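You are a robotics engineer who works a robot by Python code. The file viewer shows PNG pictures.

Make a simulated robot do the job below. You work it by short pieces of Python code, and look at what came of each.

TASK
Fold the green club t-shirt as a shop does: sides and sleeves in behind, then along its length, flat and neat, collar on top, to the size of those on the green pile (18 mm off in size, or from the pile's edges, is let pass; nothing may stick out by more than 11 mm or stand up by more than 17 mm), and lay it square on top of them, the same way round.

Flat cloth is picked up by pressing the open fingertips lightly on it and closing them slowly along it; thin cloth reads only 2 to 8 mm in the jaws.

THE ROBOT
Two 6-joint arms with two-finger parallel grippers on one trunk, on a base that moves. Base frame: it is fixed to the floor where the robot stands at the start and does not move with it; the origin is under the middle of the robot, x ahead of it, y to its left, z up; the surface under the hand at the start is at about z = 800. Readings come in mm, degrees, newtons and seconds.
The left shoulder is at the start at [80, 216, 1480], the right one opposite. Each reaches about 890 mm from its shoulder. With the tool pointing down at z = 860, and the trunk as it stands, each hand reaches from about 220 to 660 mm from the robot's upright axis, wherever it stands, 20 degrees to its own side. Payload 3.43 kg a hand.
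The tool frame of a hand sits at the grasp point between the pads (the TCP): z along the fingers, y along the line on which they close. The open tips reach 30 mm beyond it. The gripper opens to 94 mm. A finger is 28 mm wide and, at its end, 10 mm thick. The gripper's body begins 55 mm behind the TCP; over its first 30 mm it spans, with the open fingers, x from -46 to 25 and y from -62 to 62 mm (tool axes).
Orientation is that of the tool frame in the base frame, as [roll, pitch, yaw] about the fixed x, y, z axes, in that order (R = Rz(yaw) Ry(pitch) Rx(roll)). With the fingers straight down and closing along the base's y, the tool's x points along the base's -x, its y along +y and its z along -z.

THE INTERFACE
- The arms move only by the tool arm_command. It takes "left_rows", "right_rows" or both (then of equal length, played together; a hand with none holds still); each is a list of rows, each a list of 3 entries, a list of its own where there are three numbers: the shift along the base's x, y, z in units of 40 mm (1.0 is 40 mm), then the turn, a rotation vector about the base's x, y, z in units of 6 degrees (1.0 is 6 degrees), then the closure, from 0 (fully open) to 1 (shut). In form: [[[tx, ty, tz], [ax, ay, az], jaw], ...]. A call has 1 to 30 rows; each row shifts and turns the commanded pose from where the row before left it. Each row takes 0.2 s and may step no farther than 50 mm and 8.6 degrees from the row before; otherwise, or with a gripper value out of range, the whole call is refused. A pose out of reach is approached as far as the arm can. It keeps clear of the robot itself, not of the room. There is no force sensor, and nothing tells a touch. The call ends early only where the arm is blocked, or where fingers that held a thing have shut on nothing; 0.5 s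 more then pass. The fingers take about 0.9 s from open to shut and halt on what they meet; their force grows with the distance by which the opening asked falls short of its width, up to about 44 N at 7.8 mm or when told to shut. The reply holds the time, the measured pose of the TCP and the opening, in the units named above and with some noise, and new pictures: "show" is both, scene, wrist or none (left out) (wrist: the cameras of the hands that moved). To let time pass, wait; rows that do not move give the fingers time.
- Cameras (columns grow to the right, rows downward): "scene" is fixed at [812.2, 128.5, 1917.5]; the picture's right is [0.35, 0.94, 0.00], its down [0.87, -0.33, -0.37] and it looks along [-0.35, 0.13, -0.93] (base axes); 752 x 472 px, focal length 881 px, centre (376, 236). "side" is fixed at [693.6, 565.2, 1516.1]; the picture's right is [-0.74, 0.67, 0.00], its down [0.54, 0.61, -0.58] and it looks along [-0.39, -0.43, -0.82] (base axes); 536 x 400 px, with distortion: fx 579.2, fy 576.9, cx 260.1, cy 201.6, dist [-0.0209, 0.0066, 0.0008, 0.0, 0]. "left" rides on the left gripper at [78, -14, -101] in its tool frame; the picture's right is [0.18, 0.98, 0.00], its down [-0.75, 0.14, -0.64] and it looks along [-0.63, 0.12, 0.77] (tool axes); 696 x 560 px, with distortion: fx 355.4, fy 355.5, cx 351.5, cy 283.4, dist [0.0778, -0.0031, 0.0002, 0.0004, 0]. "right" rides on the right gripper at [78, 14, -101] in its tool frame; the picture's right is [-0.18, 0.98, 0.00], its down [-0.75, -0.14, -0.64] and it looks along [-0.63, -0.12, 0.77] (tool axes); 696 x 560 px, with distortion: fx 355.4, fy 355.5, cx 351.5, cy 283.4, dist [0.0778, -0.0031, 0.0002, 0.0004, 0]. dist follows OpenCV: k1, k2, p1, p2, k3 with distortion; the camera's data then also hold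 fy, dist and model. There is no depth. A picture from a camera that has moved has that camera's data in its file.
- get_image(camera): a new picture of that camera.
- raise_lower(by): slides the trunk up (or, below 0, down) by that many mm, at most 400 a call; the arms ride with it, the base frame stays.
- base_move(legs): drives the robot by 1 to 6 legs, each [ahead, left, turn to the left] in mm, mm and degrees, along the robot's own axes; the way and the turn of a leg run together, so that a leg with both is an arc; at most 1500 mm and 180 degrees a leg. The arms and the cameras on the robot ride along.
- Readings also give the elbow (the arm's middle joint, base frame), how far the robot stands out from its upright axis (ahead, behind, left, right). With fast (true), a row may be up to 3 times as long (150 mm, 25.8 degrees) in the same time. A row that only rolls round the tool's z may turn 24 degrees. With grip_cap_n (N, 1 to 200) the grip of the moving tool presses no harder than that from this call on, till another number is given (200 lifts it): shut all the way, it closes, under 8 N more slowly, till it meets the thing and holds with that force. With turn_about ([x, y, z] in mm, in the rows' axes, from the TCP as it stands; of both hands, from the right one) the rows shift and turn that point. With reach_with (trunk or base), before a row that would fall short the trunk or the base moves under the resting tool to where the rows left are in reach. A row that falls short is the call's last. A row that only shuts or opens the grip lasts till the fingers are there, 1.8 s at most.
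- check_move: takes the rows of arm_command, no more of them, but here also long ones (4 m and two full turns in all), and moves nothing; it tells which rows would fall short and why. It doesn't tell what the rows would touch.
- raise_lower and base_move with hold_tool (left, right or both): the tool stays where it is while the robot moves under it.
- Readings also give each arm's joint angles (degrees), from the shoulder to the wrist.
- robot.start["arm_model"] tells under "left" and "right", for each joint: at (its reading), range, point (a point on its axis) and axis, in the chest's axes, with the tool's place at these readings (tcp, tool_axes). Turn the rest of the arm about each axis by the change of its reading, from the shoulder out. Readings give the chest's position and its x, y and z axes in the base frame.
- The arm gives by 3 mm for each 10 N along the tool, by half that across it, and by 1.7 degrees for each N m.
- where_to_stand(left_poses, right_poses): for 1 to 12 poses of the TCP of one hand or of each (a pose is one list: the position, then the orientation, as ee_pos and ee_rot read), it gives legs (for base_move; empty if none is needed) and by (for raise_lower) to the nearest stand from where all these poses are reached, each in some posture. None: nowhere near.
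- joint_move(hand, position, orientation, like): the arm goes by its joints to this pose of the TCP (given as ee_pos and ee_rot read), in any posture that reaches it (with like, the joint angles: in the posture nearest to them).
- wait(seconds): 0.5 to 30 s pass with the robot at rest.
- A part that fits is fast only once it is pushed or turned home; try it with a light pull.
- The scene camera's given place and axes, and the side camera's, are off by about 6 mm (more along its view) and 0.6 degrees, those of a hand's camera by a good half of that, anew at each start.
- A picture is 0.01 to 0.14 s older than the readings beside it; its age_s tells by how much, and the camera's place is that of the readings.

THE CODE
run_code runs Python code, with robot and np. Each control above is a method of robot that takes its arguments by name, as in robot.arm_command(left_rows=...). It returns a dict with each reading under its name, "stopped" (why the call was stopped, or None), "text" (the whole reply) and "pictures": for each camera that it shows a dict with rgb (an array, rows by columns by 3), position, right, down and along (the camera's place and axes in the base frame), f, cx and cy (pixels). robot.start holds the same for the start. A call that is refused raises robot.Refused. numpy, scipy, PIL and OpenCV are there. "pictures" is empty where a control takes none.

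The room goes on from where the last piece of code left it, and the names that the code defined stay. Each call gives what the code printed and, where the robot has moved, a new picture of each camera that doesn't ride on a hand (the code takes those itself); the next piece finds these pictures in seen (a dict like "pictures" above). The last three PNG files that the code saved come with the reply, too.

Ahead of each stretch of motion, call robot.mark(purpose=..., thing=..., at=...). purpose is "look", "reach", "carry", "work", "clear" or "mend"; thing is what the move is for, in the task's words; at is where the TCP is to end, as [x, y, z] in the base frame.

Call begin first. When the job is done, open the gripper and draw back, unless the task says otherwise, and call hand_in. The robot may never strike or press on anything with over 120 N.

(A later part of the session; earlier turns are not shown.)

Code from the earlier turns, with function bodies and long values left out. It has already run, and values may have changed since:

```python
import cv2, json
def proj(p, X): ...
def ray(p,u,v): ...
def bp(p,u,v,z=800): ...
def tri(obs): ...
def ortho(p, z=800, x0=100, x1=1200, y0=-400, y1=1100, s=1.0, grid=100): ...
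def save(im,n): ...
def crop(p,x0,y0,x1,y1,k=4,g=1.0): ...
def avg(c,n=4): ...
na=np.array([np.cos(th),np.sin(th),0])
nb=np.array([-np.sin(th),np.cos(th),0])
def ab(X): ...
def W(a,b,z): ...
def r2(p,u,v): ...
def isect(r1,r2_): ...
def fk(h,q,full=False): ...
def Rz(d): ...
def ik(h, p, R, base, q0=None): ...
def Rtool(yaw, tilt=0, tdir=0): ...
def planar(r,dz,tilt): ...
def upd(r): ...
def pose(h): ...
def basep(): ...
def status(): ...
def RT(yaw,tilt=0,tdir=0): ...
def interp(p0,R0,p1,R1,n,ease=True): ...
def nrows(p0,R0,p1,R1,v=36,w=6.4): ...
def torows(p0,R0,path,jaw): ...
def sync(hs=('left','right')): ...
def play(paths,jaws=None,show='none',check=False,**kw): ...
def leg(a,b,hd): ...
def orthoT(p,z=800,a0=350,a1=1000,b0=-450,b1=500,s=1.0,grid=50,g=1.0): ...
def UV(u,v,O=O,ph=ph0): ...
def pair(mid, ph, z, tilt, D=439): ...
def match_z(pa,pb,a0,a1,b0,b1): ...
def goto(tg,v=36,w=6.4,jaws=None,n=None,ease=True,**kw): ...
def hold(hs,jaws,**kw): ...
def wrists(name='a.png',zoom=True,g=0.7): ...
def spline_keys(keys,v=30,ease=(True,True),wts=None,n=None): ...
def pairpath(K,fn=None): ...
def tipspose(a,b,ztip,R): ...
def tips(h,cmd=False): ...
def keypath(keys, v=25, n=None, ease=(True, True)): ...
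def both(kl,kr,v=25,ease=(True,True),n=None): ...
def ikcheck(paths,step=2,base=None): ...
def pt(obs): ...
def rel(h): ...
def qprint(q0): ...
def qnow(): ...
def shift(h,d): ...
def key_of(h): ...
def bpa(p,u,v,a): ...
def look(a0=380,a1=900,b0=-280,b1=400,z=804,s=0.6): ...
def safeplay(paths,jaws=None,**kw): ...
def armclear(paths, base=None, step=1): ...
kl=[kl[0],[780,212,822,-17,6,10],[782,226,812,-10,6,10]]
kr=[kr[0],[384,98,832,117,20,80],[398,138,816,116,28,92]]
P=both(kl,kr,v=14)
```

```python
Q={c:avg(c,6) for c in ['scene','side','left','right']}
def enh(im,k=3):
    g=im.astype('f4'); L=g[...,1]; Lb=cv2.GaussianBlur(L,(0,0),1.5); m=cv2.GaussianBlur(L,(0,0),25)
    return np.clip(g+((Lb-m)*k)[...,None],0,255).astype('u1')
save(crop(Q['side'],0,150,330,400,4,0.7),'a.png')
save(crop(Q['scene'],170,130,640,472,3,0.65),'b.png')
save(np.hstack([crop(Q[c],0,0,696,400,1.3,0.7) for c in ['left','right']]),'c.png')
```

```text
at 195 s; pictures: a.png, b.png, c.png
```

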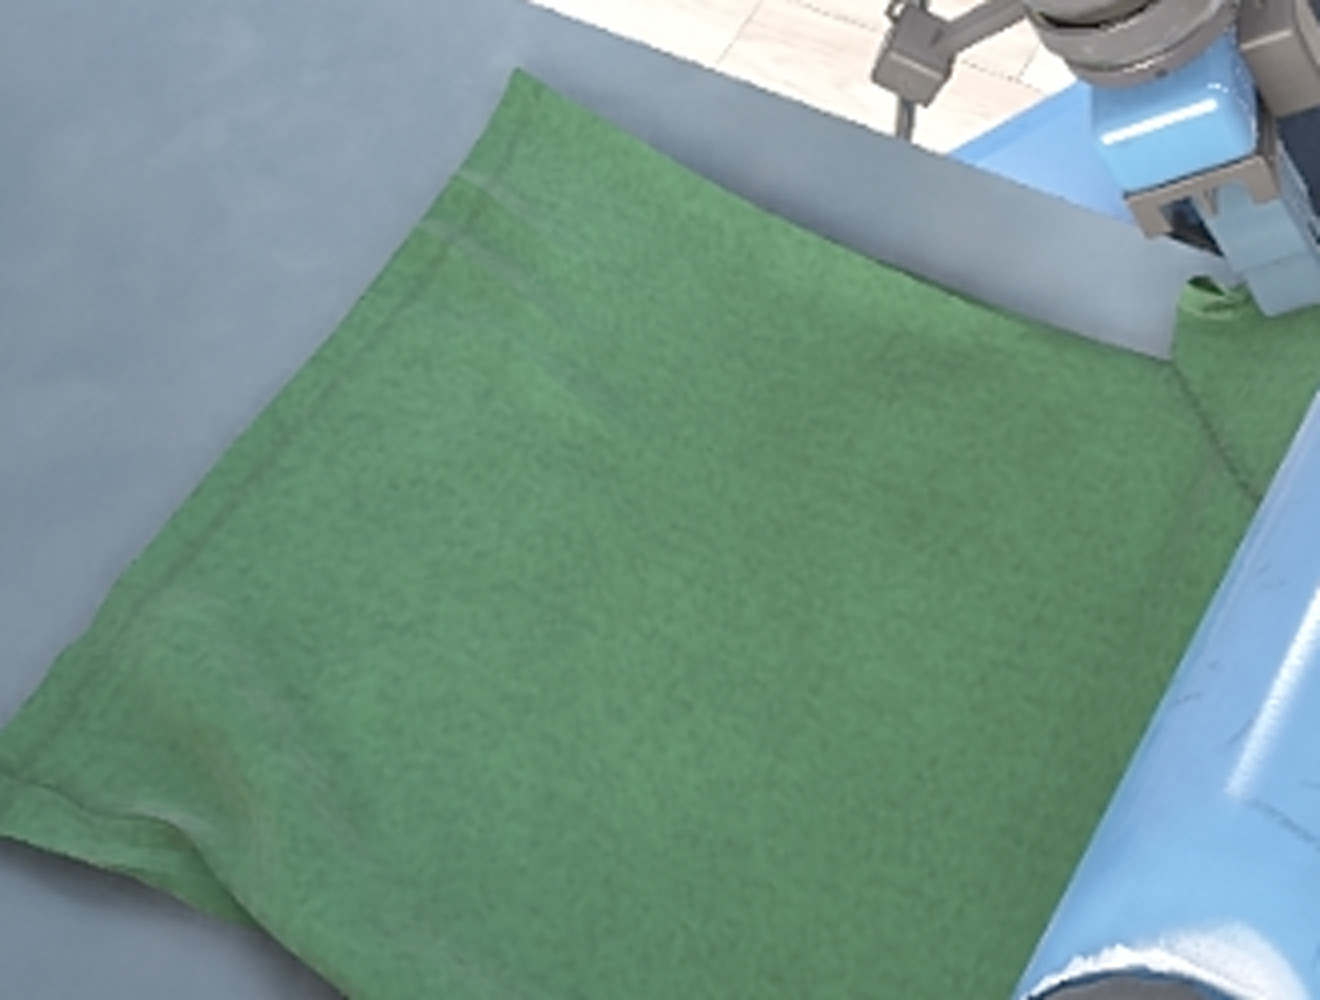

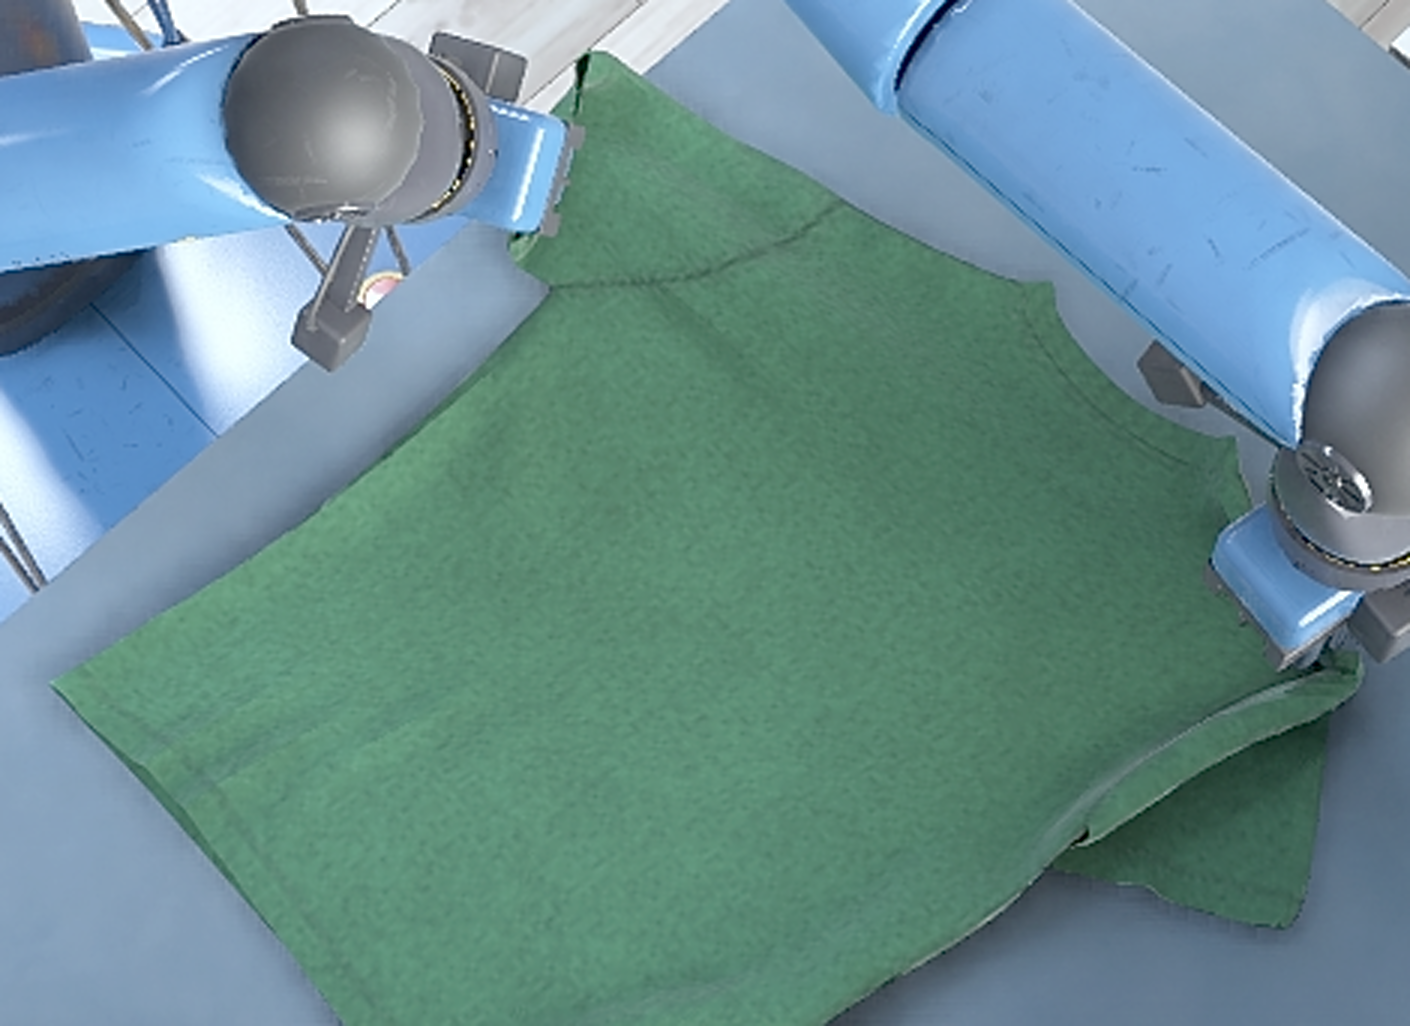

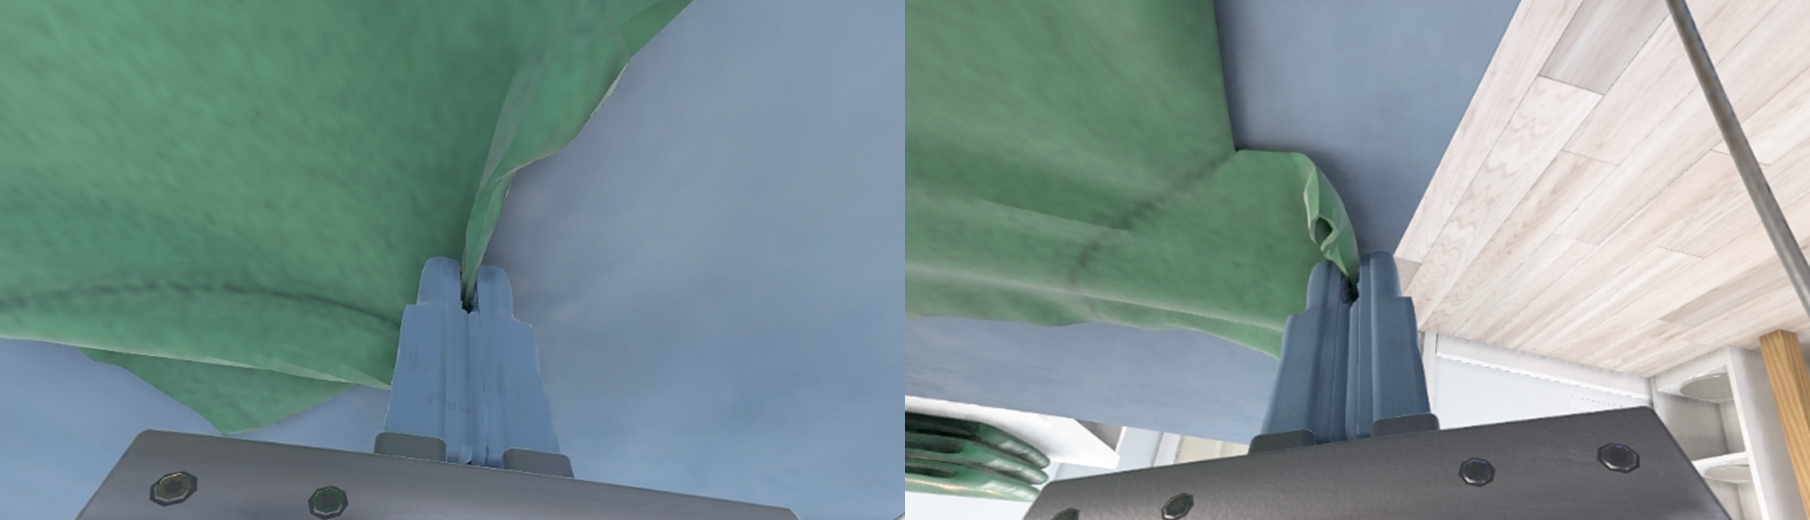

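```python
robot.mark(purpose='clear',thing='near sleeve of the green club t-shirt',at=[float(x) for x in tipspose(410,138,813,RT(116,27,92))[0]])
k0=kr[-1]; k1=[410,138,813,116,27,92]
path=keypath([k0,k1],n=2)+[tipspose(*k1[:3],RT(*k1[3:]))]*3
safeplay({'right':path},{'right':[1,1,0.8,0.62,0.55]})
kr=[k1,[408,128,850,115,24,95],[520,0,885,104,12,120],[720,-165,875,92,5,170],[760,-180,850,90,4,180]]
path=keypath(kr,v=38); ikcheck({'right':path}); print(armclear({'right':path}),len(path))
robot.mark(purpose='reach',thing='far hem corner of the green club t-shirt',at=[float(x) for x in path[-1][0]])
safeplay({'right':path},{'right':0.5}); status()
Q=look(340,920,-320,380,804,0.6)
```

```text
right err [-0.2  0.  -0. ]
right maxerr 29.8 qmin [ -47.6   -4.7    0.    59.2    0.2 -115.   -87.9] qmax [ -2.2  39.3   0.  119.   18.1 -90.4 -62. ]
[183 175 177 188 206 228 250 269 290 311 332 351 368 382 393 399 402] 17
NOT PLAYED: right hand would fall short: row 6, 7, 8, 9, 10, 11 (row 6: joint 5 at its end (1 is at the shoulder); short by 37.0 mm and 4.0 degrees; another posture of the arm reaches the last pose; with reach_with the robot looks for a place from which the rows are in reach)
right maxerr 30.3 qmin [ -47.6   -4.7    0.    59.2    0.2 -115.   -87.9] qmax [ -2.2  39.3   0.  119.4  18.1 -90.4 -62. ]
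Traceback (most recent call last):
  File "code68", line 8, in <module>
    safeplay({'right':path},{'right':0.5}); status()
    ~~~~~~~~^^^^^^^^^^^^^^^^^^^^^^^^^^^^^^
  File "code48", line 7, in safeplay
    print('NOT PLAYED:',t); ikcheck(paths,1); raise RuntimeError('out of reach')
                                              ^^^^^^^^^^^^^^^^^^^^^^^^^^^^^^^^^^
RuntimeError: out of reach
at 197 s; pictures: scene, side
```

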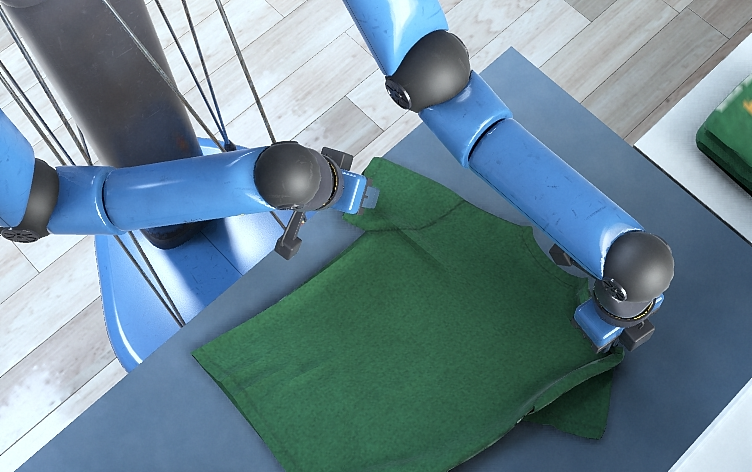

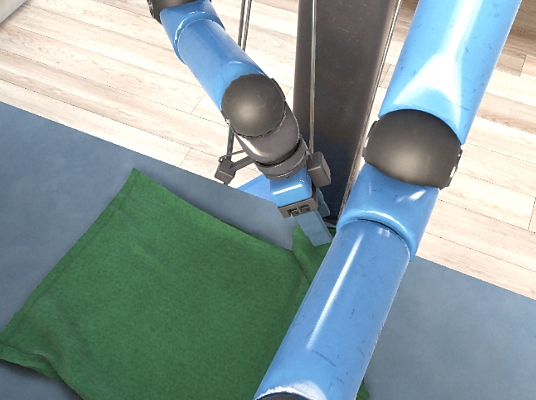

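```python
kr=[k1,[410,128,848,115,24,88],[520,0,868,104,16,50],[715,-160,862,92,6,20],[760,-182,848,90,0,20]]
path=keypath(kr,v=38); ikcheck({'right':path},1); print(len(path))
robot.mark(purpose='reach',thing='far hem corner of the green club t-shirt',at=[float(x) for x in path[-1][0]])
safeplay({'right':path},{'right':0.5}); status()
Q=look(340,920,-320,380,804,0.6)
```

```text
right maxerr 0.0 qmin [ -48.6   -5.4    0.    65.    -0.  -107.2  -87.8] qmax [ -2.1  35.8   0.  123.8  17.2 -90.1 -62.1]
16
right err [-0.1  0.6  0.2]
left ab [778.7 225.6 841.8] z-axis(ab) [0.11, 0.02, -0.99] open 3.2 q [-1.0, 35.0, 0.0, 59.9, -1.0, -88.9, -9.1]
right ab [ 759.9 -181.4  878.2] z-axis(ab) [-0.0, -0.0, -1.0] open 46.9 q [-1.8, 35.6, 0.0, 65.7, -0.2, -101.2, -87.9]
base ab [ 119.    11.6 1331.1] hd 23.1 t 200.4 stopped None
at 200 s; pictures: scene, side, a.png, b.png, c.png
```

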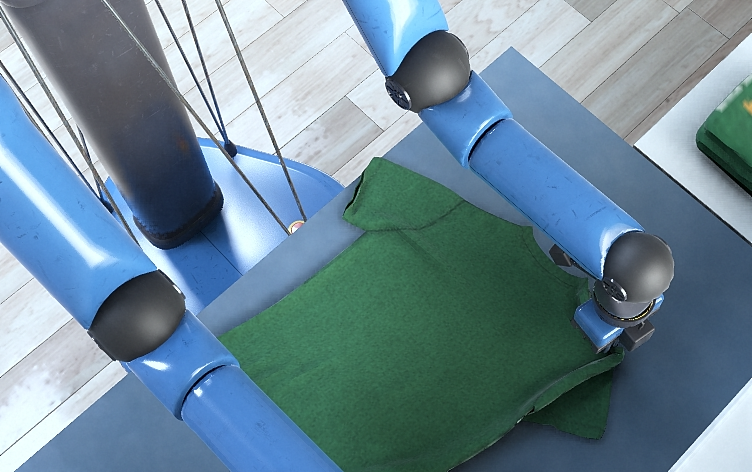

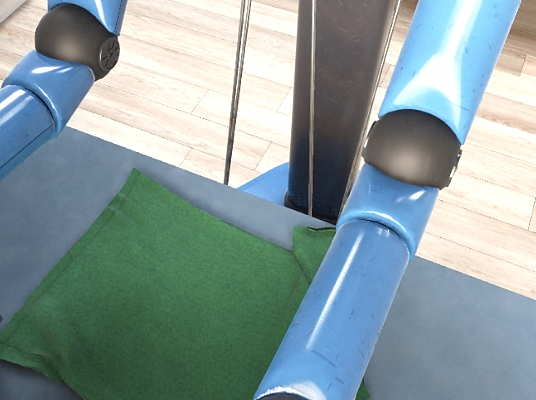

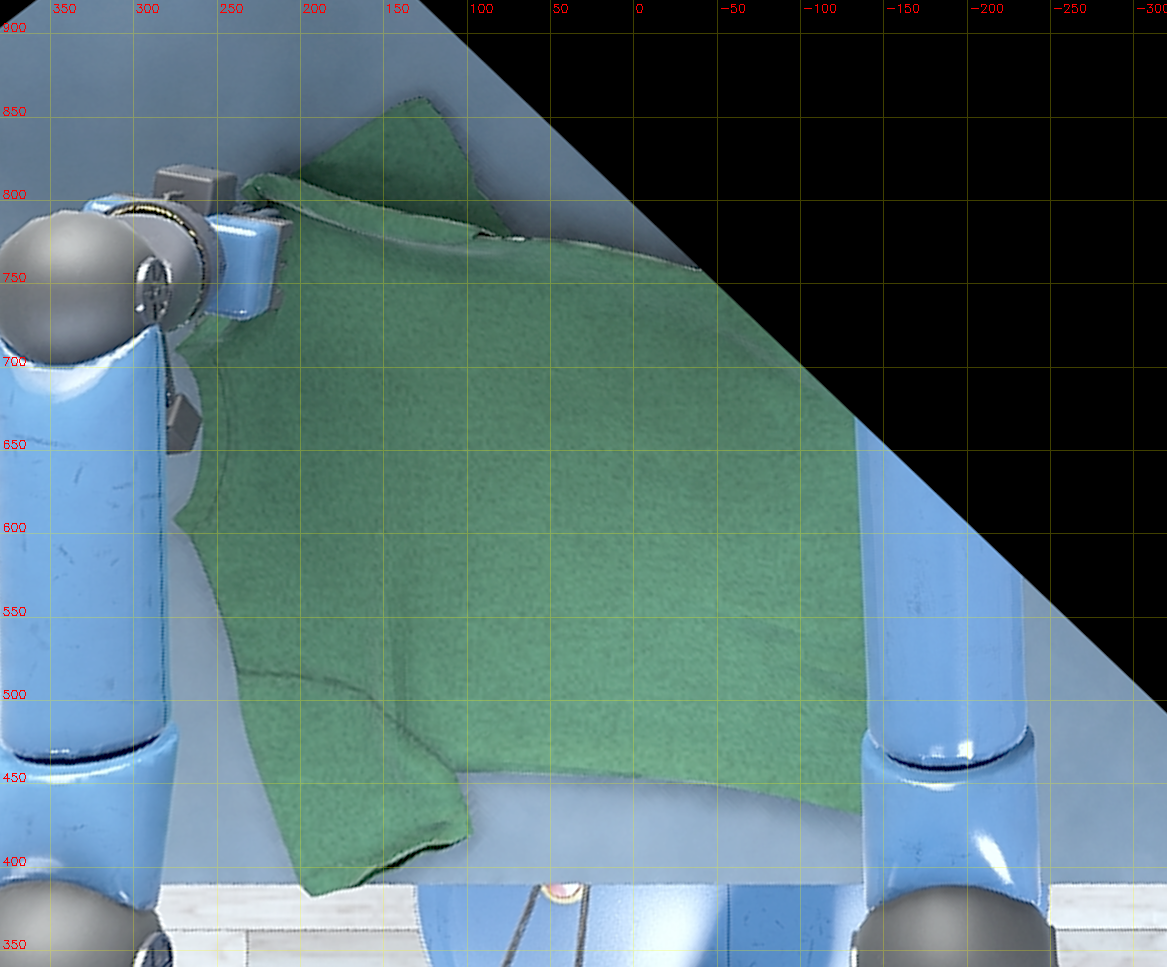

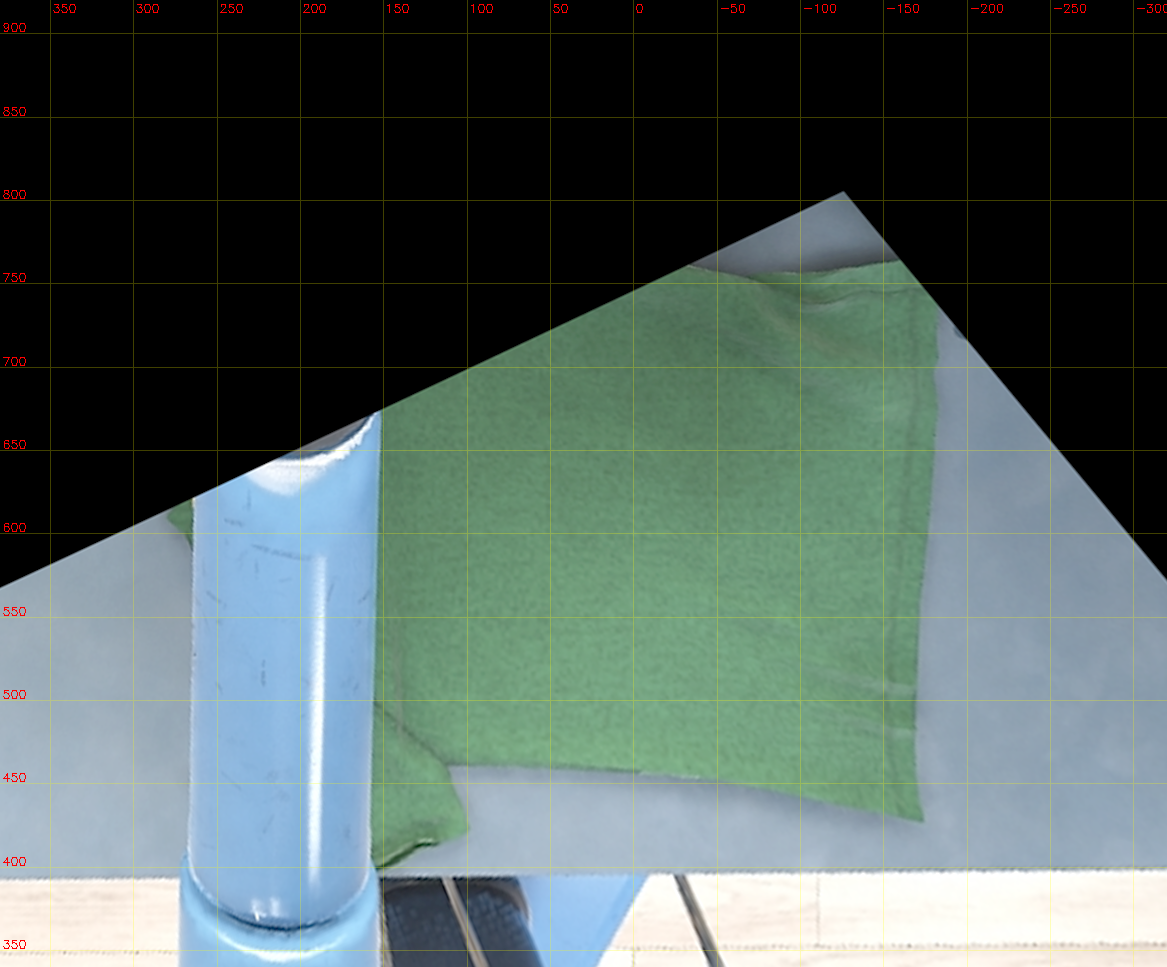

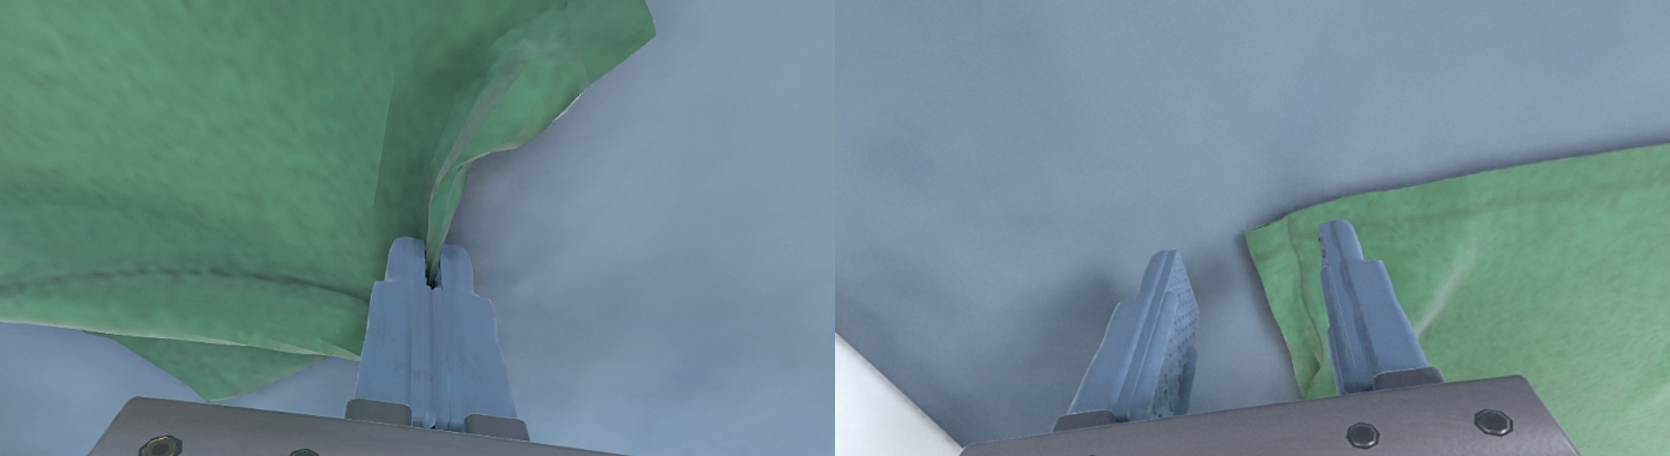

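```python
p0=robot.start['pictures']; print(p0.keys())
save(orthoT(p0['scene'],804,340,1000,-420,420,0.75,g=0.65),'a.png')
save(orthoT(Q['right'],805,680,840,-240,-80,0.2,grid=20,g=0.7),'b.png')
save(crop(Q['right'],250,100,696,380,3,0.7),'c.png')
```

```text
dict_keys(['scene', 'right', 'left', 'side'])
at 200 s; pictures: a.png, b.png, c.png
```

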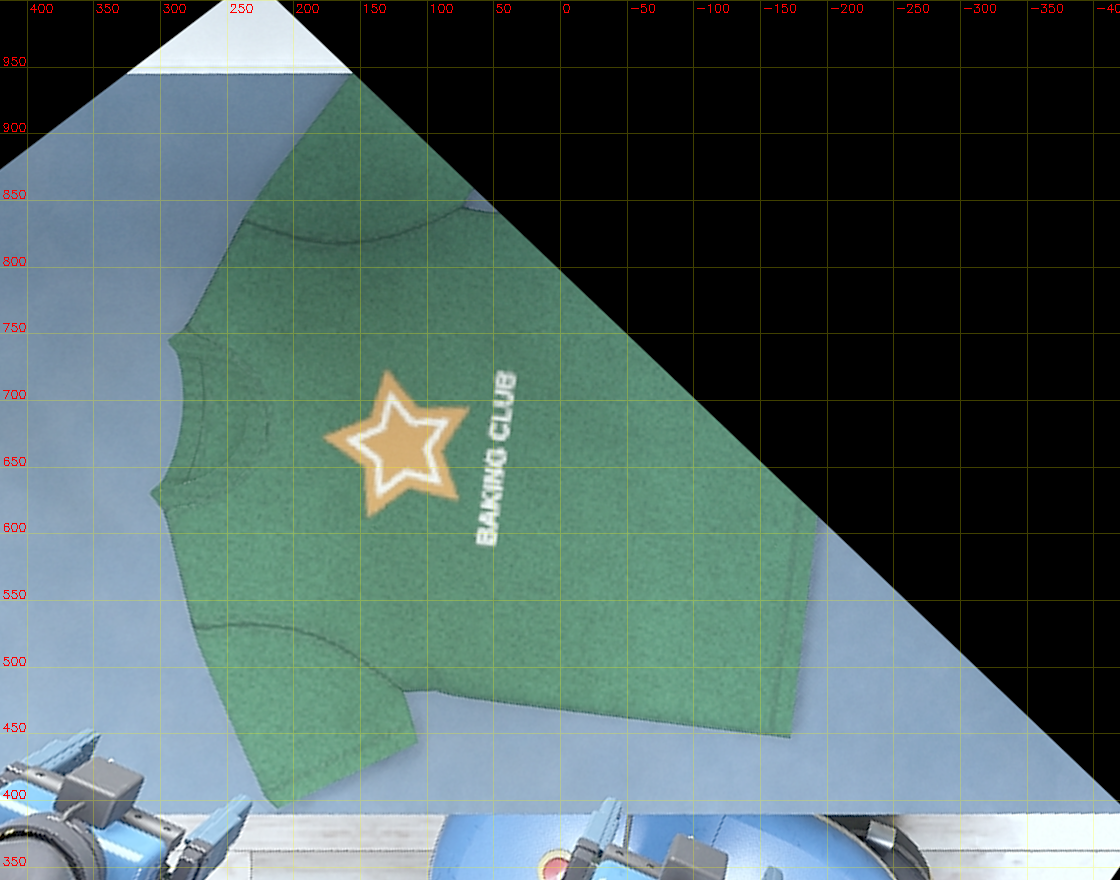

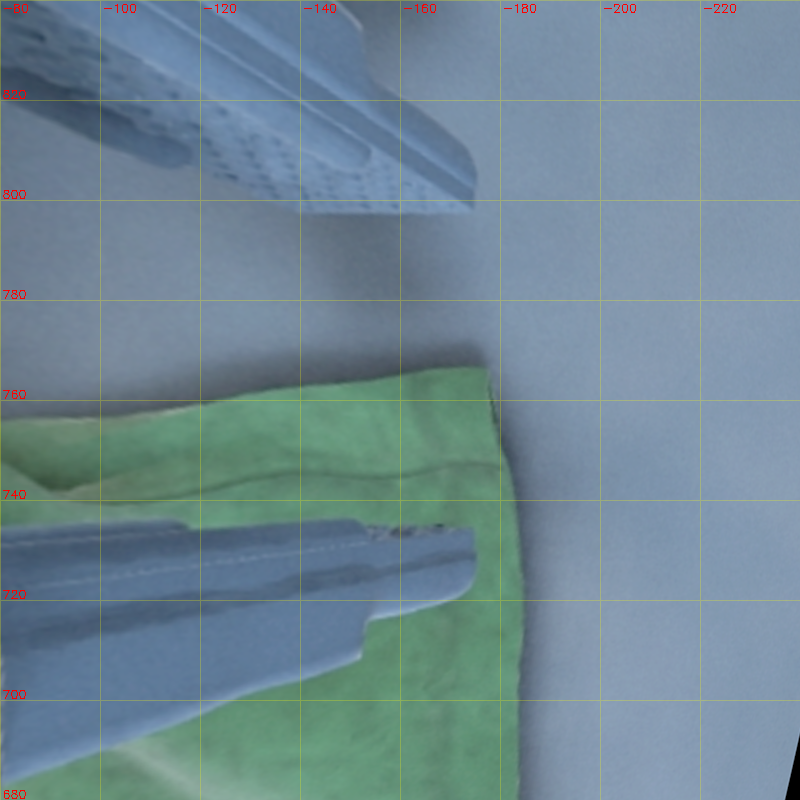

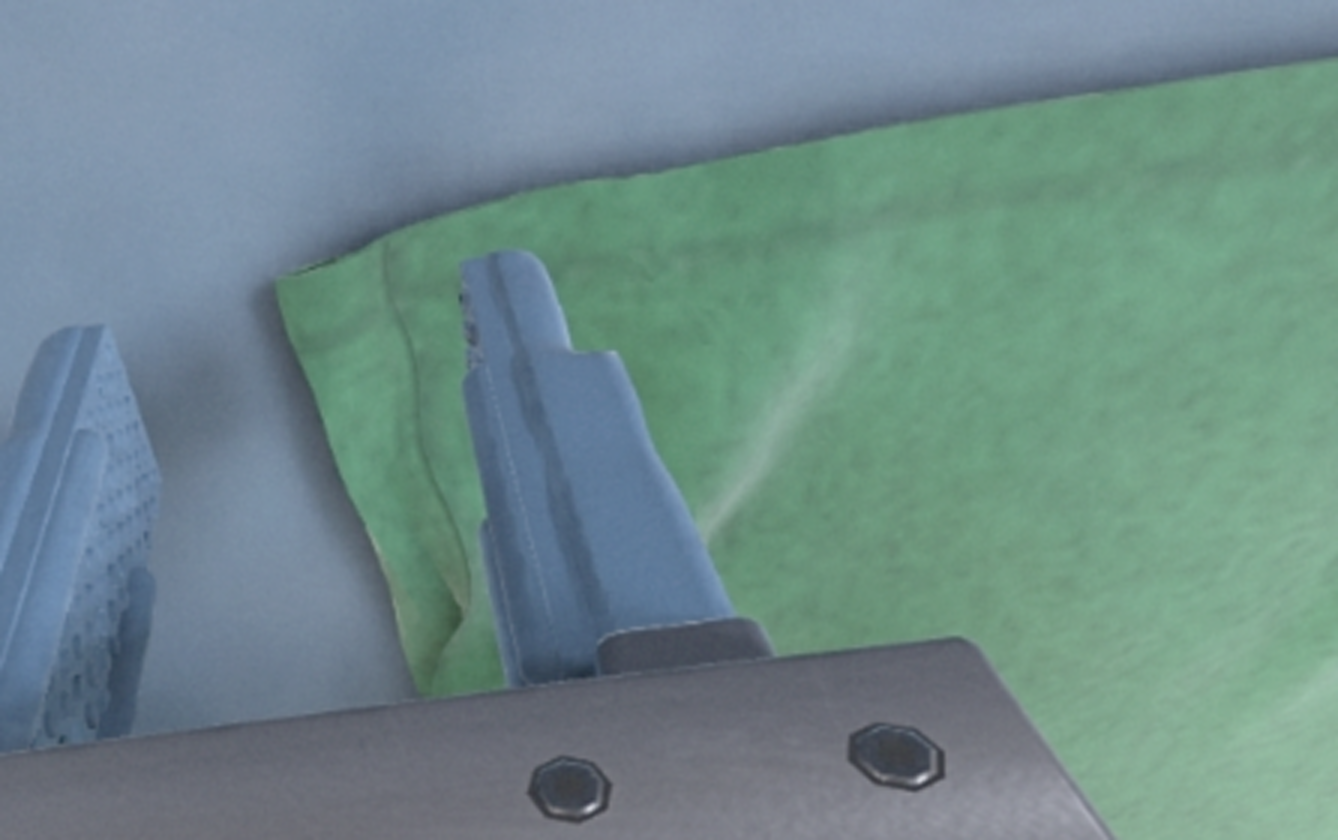

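```python
kr=[kr[-1],[761.5,-166,818,90,2,180],[761.5,-163,800.8,90,3,180]]
kr[0]=[760,-182,848,90,0,180]
path=keypath(kr,v=14)
robot.mark(purpose='reach',thing='far hem corner of the green club t-shirt',at=[float(x) for x in path[-1][0]])
safeplay({'right':path},{'right':0.5}); print(tips('right'))
hold(['right'],{'right':[0.65,0.8,0.93,1]}); status(); print(tips('right'))
Qw=wrists('c.png')
```

```text
right err [-0.   0.7  1.4]
[ 761.4 -162.4  802.2]
right err [-0.   1.   1.8]
left ab [778.4 225.9 842.2] z-axis(ab) [0.11, 0.02, -0.99] open 3.2 q [-1.0, 35.0, 0.0, 59.9, -1.0, -88.9, -9.1]
right ab [ 763.1 -162.   832.6] z-axis(ab) [-0.05, 0.0, -1.0] open 2.5 q [-3.6, 39.2, 0.0, 50.9, 0.3, -93.2, -86.1]
base ab [ 119.    11.6 1331.1] hd 23.1 t 209.1 stopped None
[ 761.4 -161.9  802.6]
at 209 s; pictures: scene, side, c.png
```

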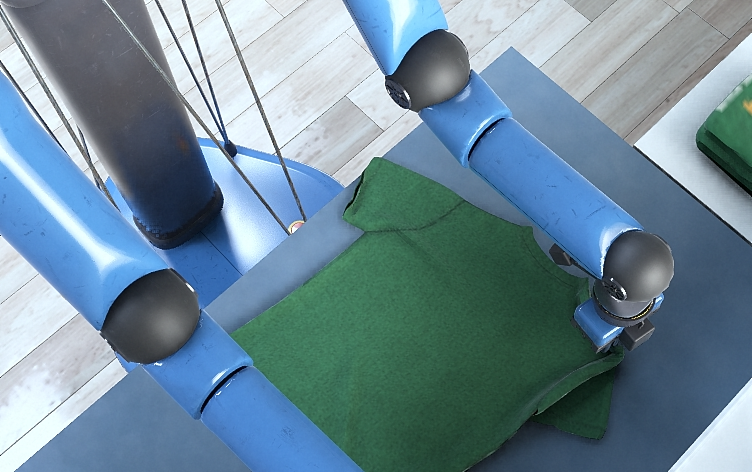

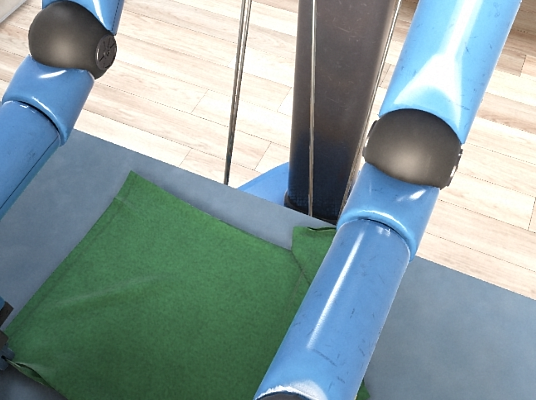

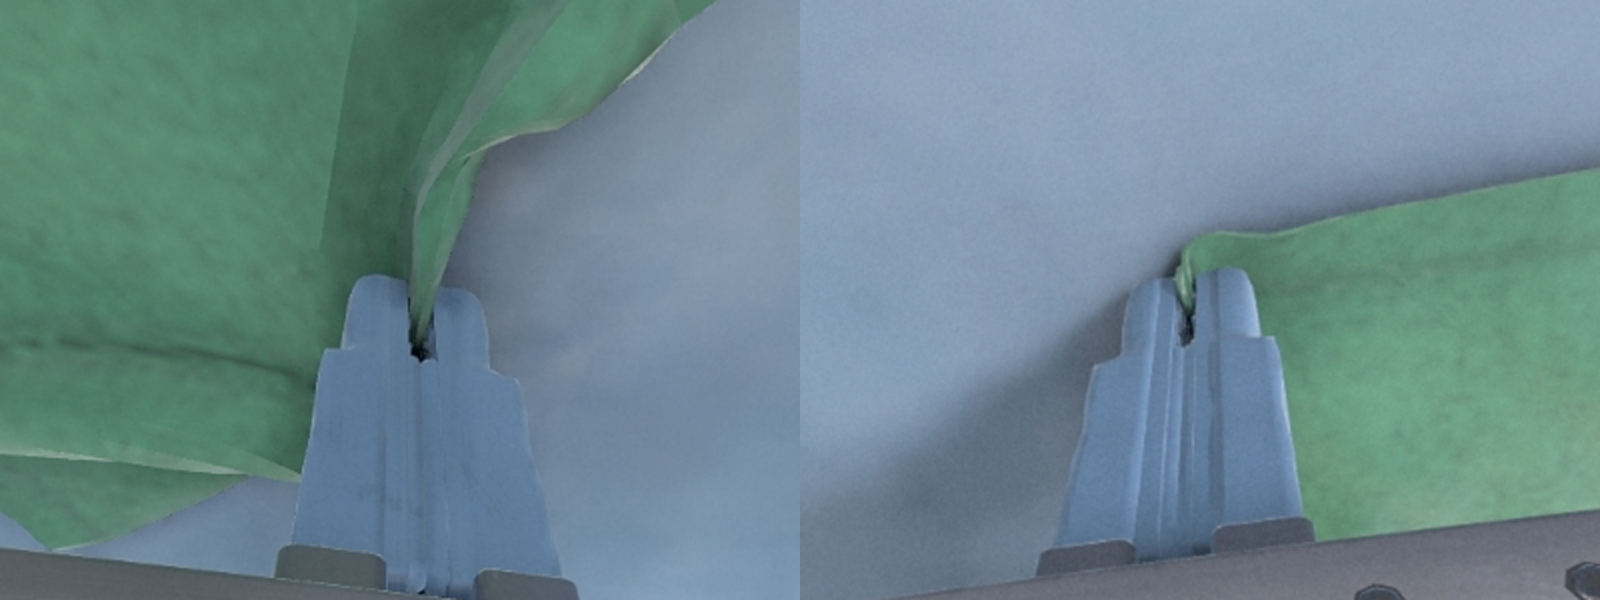

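```python
kr=[[761.5,-163,800.8,90,-3,0],[772,-176,815,90,1,0],[822,-218,816,91,9,0]]
kl=[kl[-1],[782,227,816,-8,6,10],[782,229,818,-5,6,10]]
P=both(kl,kr,v=11); ikcheck(P)
robot.mark(purpose='mend',thing='green club t-shirt: draw it flat',at=[float(x) for x in P['right'][-1][0]])
safeplay(P); status()
Q=look(340,920,-320,380,804,0.6)
```

```text
n 9 dist [392.  396.8 404.1 411.9 420.1 428.9 438.2 445.2 448.8]
left maxerr 0.0 qmin [ -0.7  35.4   0.   59.3  -1.1 -89.8  -9.1] qmax [ -0.4  35.4   0.   60.3  -1.1 -88.8  -4.8]
right maxerr 0.0 qmin [ -3.7  37.5   0.   48.3  -0.1 -92.9 -92.4] qmax [  1.5  41.6   0.   56.3   0.2 -81.  -86.1]
left err [ 0.  -1.2 -0.2]
right err [ 0.3  1.8 -0.1]
left ab [779.  227.2 847.6] z-axis(ab) [0.1, 0.01, -0.99] open 3.2 q [-0.8, 35.2, 0.0, 60.7, -0.8, -90.0, -4.7]
right ab [ 817.6 -216.2  845.5] z-axis(ab) [0.15, 0.0, -0.99] open 2.5 q [1.8, 41.5, 0.0, 48.6, 0.4, -81.3, -92.8]
base ab [ 119.    11.6 1331.1] hd 23.1 t 211.3 stopped None
at 211 s; pictures: scene, side, a.png, b.png, c.png
```

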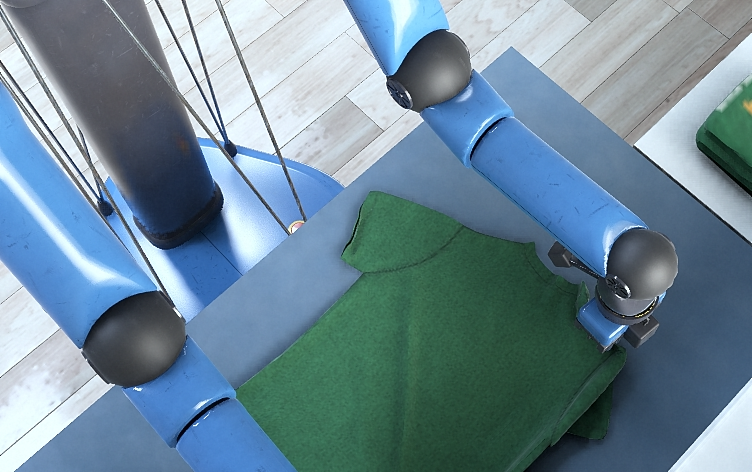

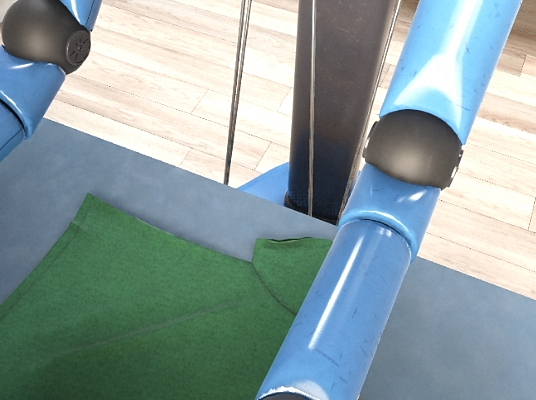

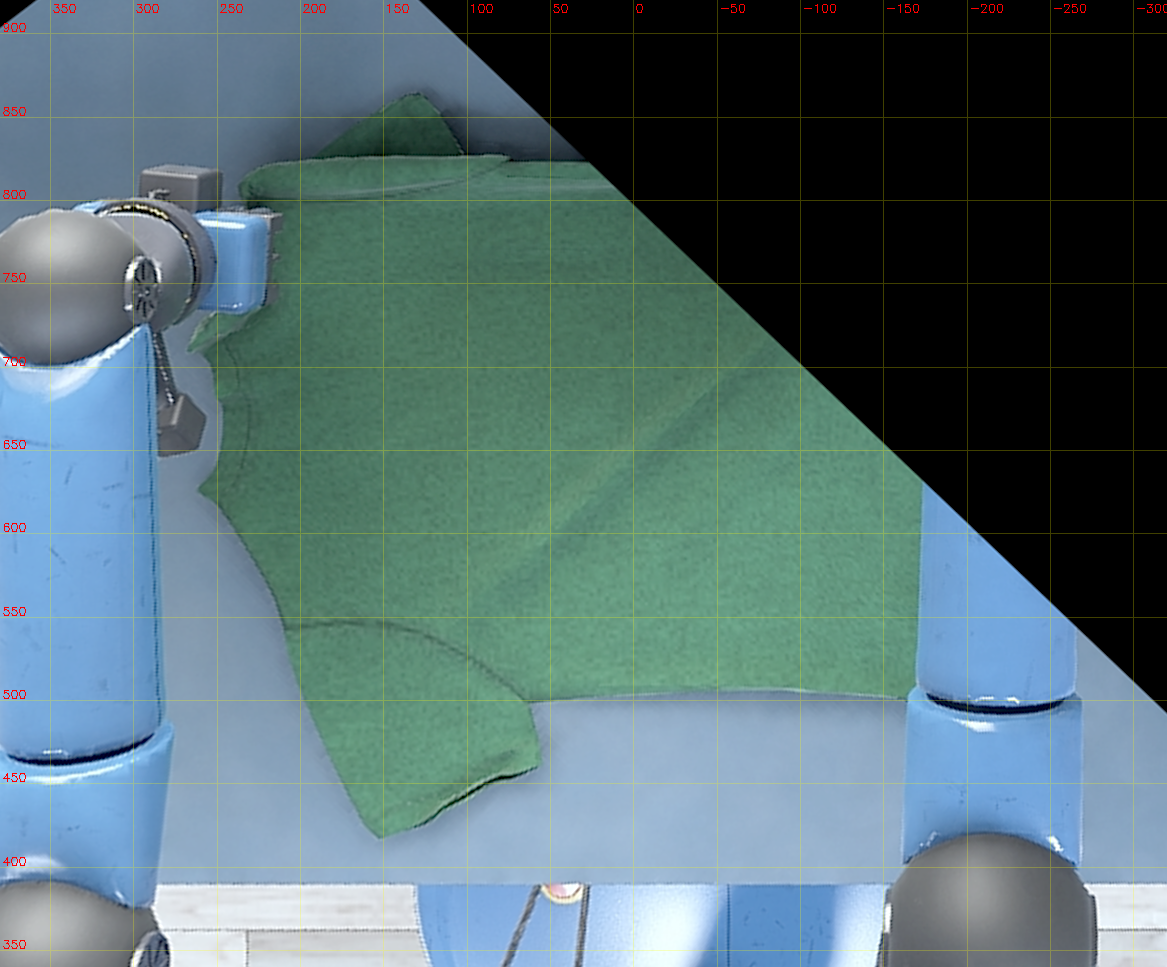

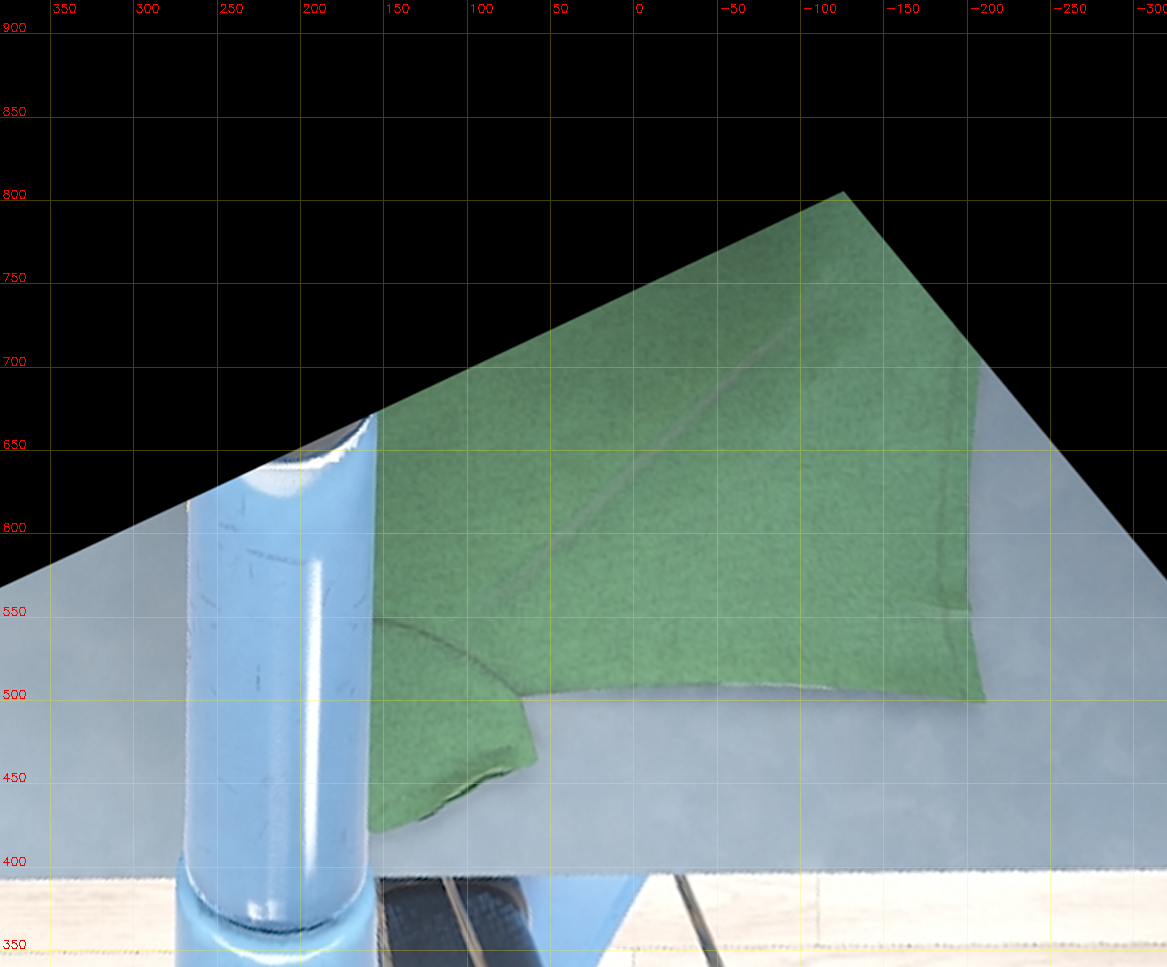

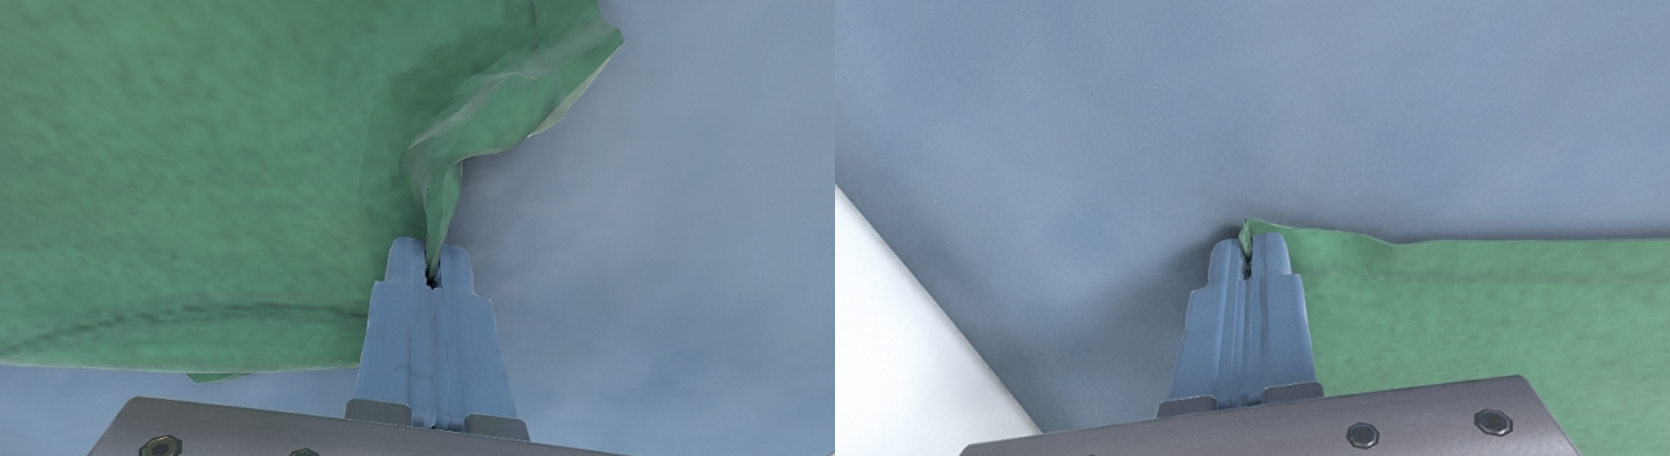

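```python
Q2={c:avg(c,16) for c in ['scene','side']}
def orthoF(p,z,a0,a1,b0,b1,s,da=0,db=0):
    As=np.arange(a1,a0,-s)+da; Bs=np.arange(b1,b0,-s)+db
    A,B_=np.meshgrid(As,Bs,indexing='ij')
    X=A[...,None]*na+B_[...,None]*nb+np.array([0,0,z])
    uv,zz=proj(p,X); uv[zz<=0]=-10
    g=np.log(p['rgb'].astype('f4').mean(2)+5)
    return cv2.remap(g,uv[...,0].astype('f4'),uv[...,1].astype('f4'),cv2.INTER_CUBIC,borderValue=0)
def hp(g,s1=1.0,s2=5): return np.clip(cv2.GaussianBlur(g,(0,0),s1)-cv2.GaussianBlur(g,(0,0),s2),-0.06,0.06)
def ncc(A,B,w):
    f=lambda x:cv2.GaussianBlur(x,(0,0),w)
    return f(A*B)/np.sqrt(f(A*A)*f(B*B)+1e-12)
box=(540,690,-100,100)
best=[]
for z in range(800,840,3):
    A=hp(orthoF(Q2['scene'],z,*box,1.0))
    Bm=hp(orthoF(Q2['side'],z,box[0]-12,box[1]+12,box[2]-12,box[3]+12,1.0))
    r=cv2.matchTemplate(Bm,A,cv2.TM_CCOEFF_NORMED); i,j=np.unravel_index(r.argmax(),r.shape)
    print(z,round(float(r.max()),3),12-i,12-j)
```

```text
800 0.578 2 2
803 0.581 3 4
806 0.562 3 6
809 0.564 4 7
812 0.546 4 9
815 0.535 5 10
818 0.514 5 12
821 0.398 6 12
824 0.195 6 12
827 0.118 0 6
830 0.12 1 7
833 0.118 2 8
836 0.12 2 10
839 0.116 3 11
at 211 s; pictures: none, as the robot has not moved
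```

```python
obs=[]
for a in range(440,760,40):
    for b in range(-160,300,40):
        bx=(a-30,a+30,b-30,b+30)
        A0=orthoF(p0['scene'],805,*bx,1.0); B0=orthoF(p0['side'],805,bx[0]-12,bx[1]+12,bx[2]-12,bx[3]+12,1.0)
        if A0.min()<0.5 or B0.min()<0.5: continue
        r=cv2.matchTemplate(hp(B0),hp(A0),cv2.TM_CCOEFF_NORMED); i,j=np.unravel_index(r.argmax(),r.shape)
        if r.max()>0.5 and 0<i<24 and 0<j<24:
            di=(r[i-1,j]-r[i+1,j])/(2*(r[i-1,j]-2*r[i,j]+r[i+1,j])); dj=(r[i,j-1]-r[i,j+1])/(2*(r[i,j-1]-2*r[i,j]+r[i,j+1]))
            obs.append((a,b,12-i-di,12-j-dj,r.max()))
obs=np.array(obs); print(len(obs))
M=np.c_[np.ones(len(obs)),obs[:,0]-600,obs[:,1]]; keep=np.ones(len(obs),bool)
for _ in range(4):
    CO=np.linalg.lstsq(M[keep],obs[keep,2:4],rcond=None)[0]; res=np.linalg.norm(M@CO-obs[:,2:4],axis=1); keep=res<max(0.8,2*np.median(res))
print(CO.round(4).tolist(),keep.sum(),np.median(res))
def hmap(Qs,a0,a1,b0,b1,zs=np.arange(798,845,1.0),w=6,s=1.0):
    As=np.arange(a1,a0,-s); Bs=np.arange(b1,b0,-s); A,B_=np.meshgrid(As,Bs,indexing='ij')
    da=CO[0,0]+CO[1,0]*(A-600)+CO[2,0]*B_; db=CO[0,1]+CO[1,1]*(A-600)+CO[2,1]*B_
    G={c:np.log(Qs[c]['rgb'].astype('f4').mean(2)+5) for c in ('scene','side')}
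    C=[]
    for z in zs:
        o=[]
        for c,(x,y) in (('scene',(A,B_)),('side',(A+da,B_+db))):
            uv,zz=proj(Qs[c],x[...,None]*na+y[...,None]*nb+np.array([0,0,z]))
            o.append(hp(cv2.remap(G[c],uv[...,0].astype('f4'),uv[...,1].astype('f4'),cv2.INTER_CUBIC,borderValue=0)))
        C.append(ncc(o[0],o[1],w))
    C=np.array(C); return zs[C.argmax(0)],C.max(0),As,Bs
def showh(H,C,As,Bs,lo=800,hi=830,k=2,thr=0.45):
    im=cv2.applyColorMap(np.clip((H-lo)/(hi-lo)*255,0,255).astype('u1'),cv2.COLORMAP_TURBO)[...,::-1].copy(); im[C<thr]=40
    im=cv2.resize(im,None,fx=k,fy=k,interpolation=cv2.INTER_NEAREST)
    for i in range(10,len(As),25):
        for j in range(10,len(Bs),25):
            if C[i,j]>=thr: cv2.putText(im,'%d'%(H[i,j]-800),(j*k-6,i*k+4),0,0.4,(255,255,255),1)
    for i,a in enumerate(As):
        if a%50==0: cv2.putText(im,'%d'%a,(0,i*k),0,0.4,(255,0,255),1)
    for j,b in enumerate(Bs):
        if b%50==0: cv2.putText(im,'%d'%b,(j*k,10),0,0.4,(255,0,255),1)
    return im
save(showh(*hmap(Q2,400,800,-230,200)),'a.png')
```

```text
60
[[3.3784, 5.4809], [-0.0078, 0.0033], [-0.007, -0.0053]] 57 0.2187191542573571
at 211 s; pictures: a.png
```

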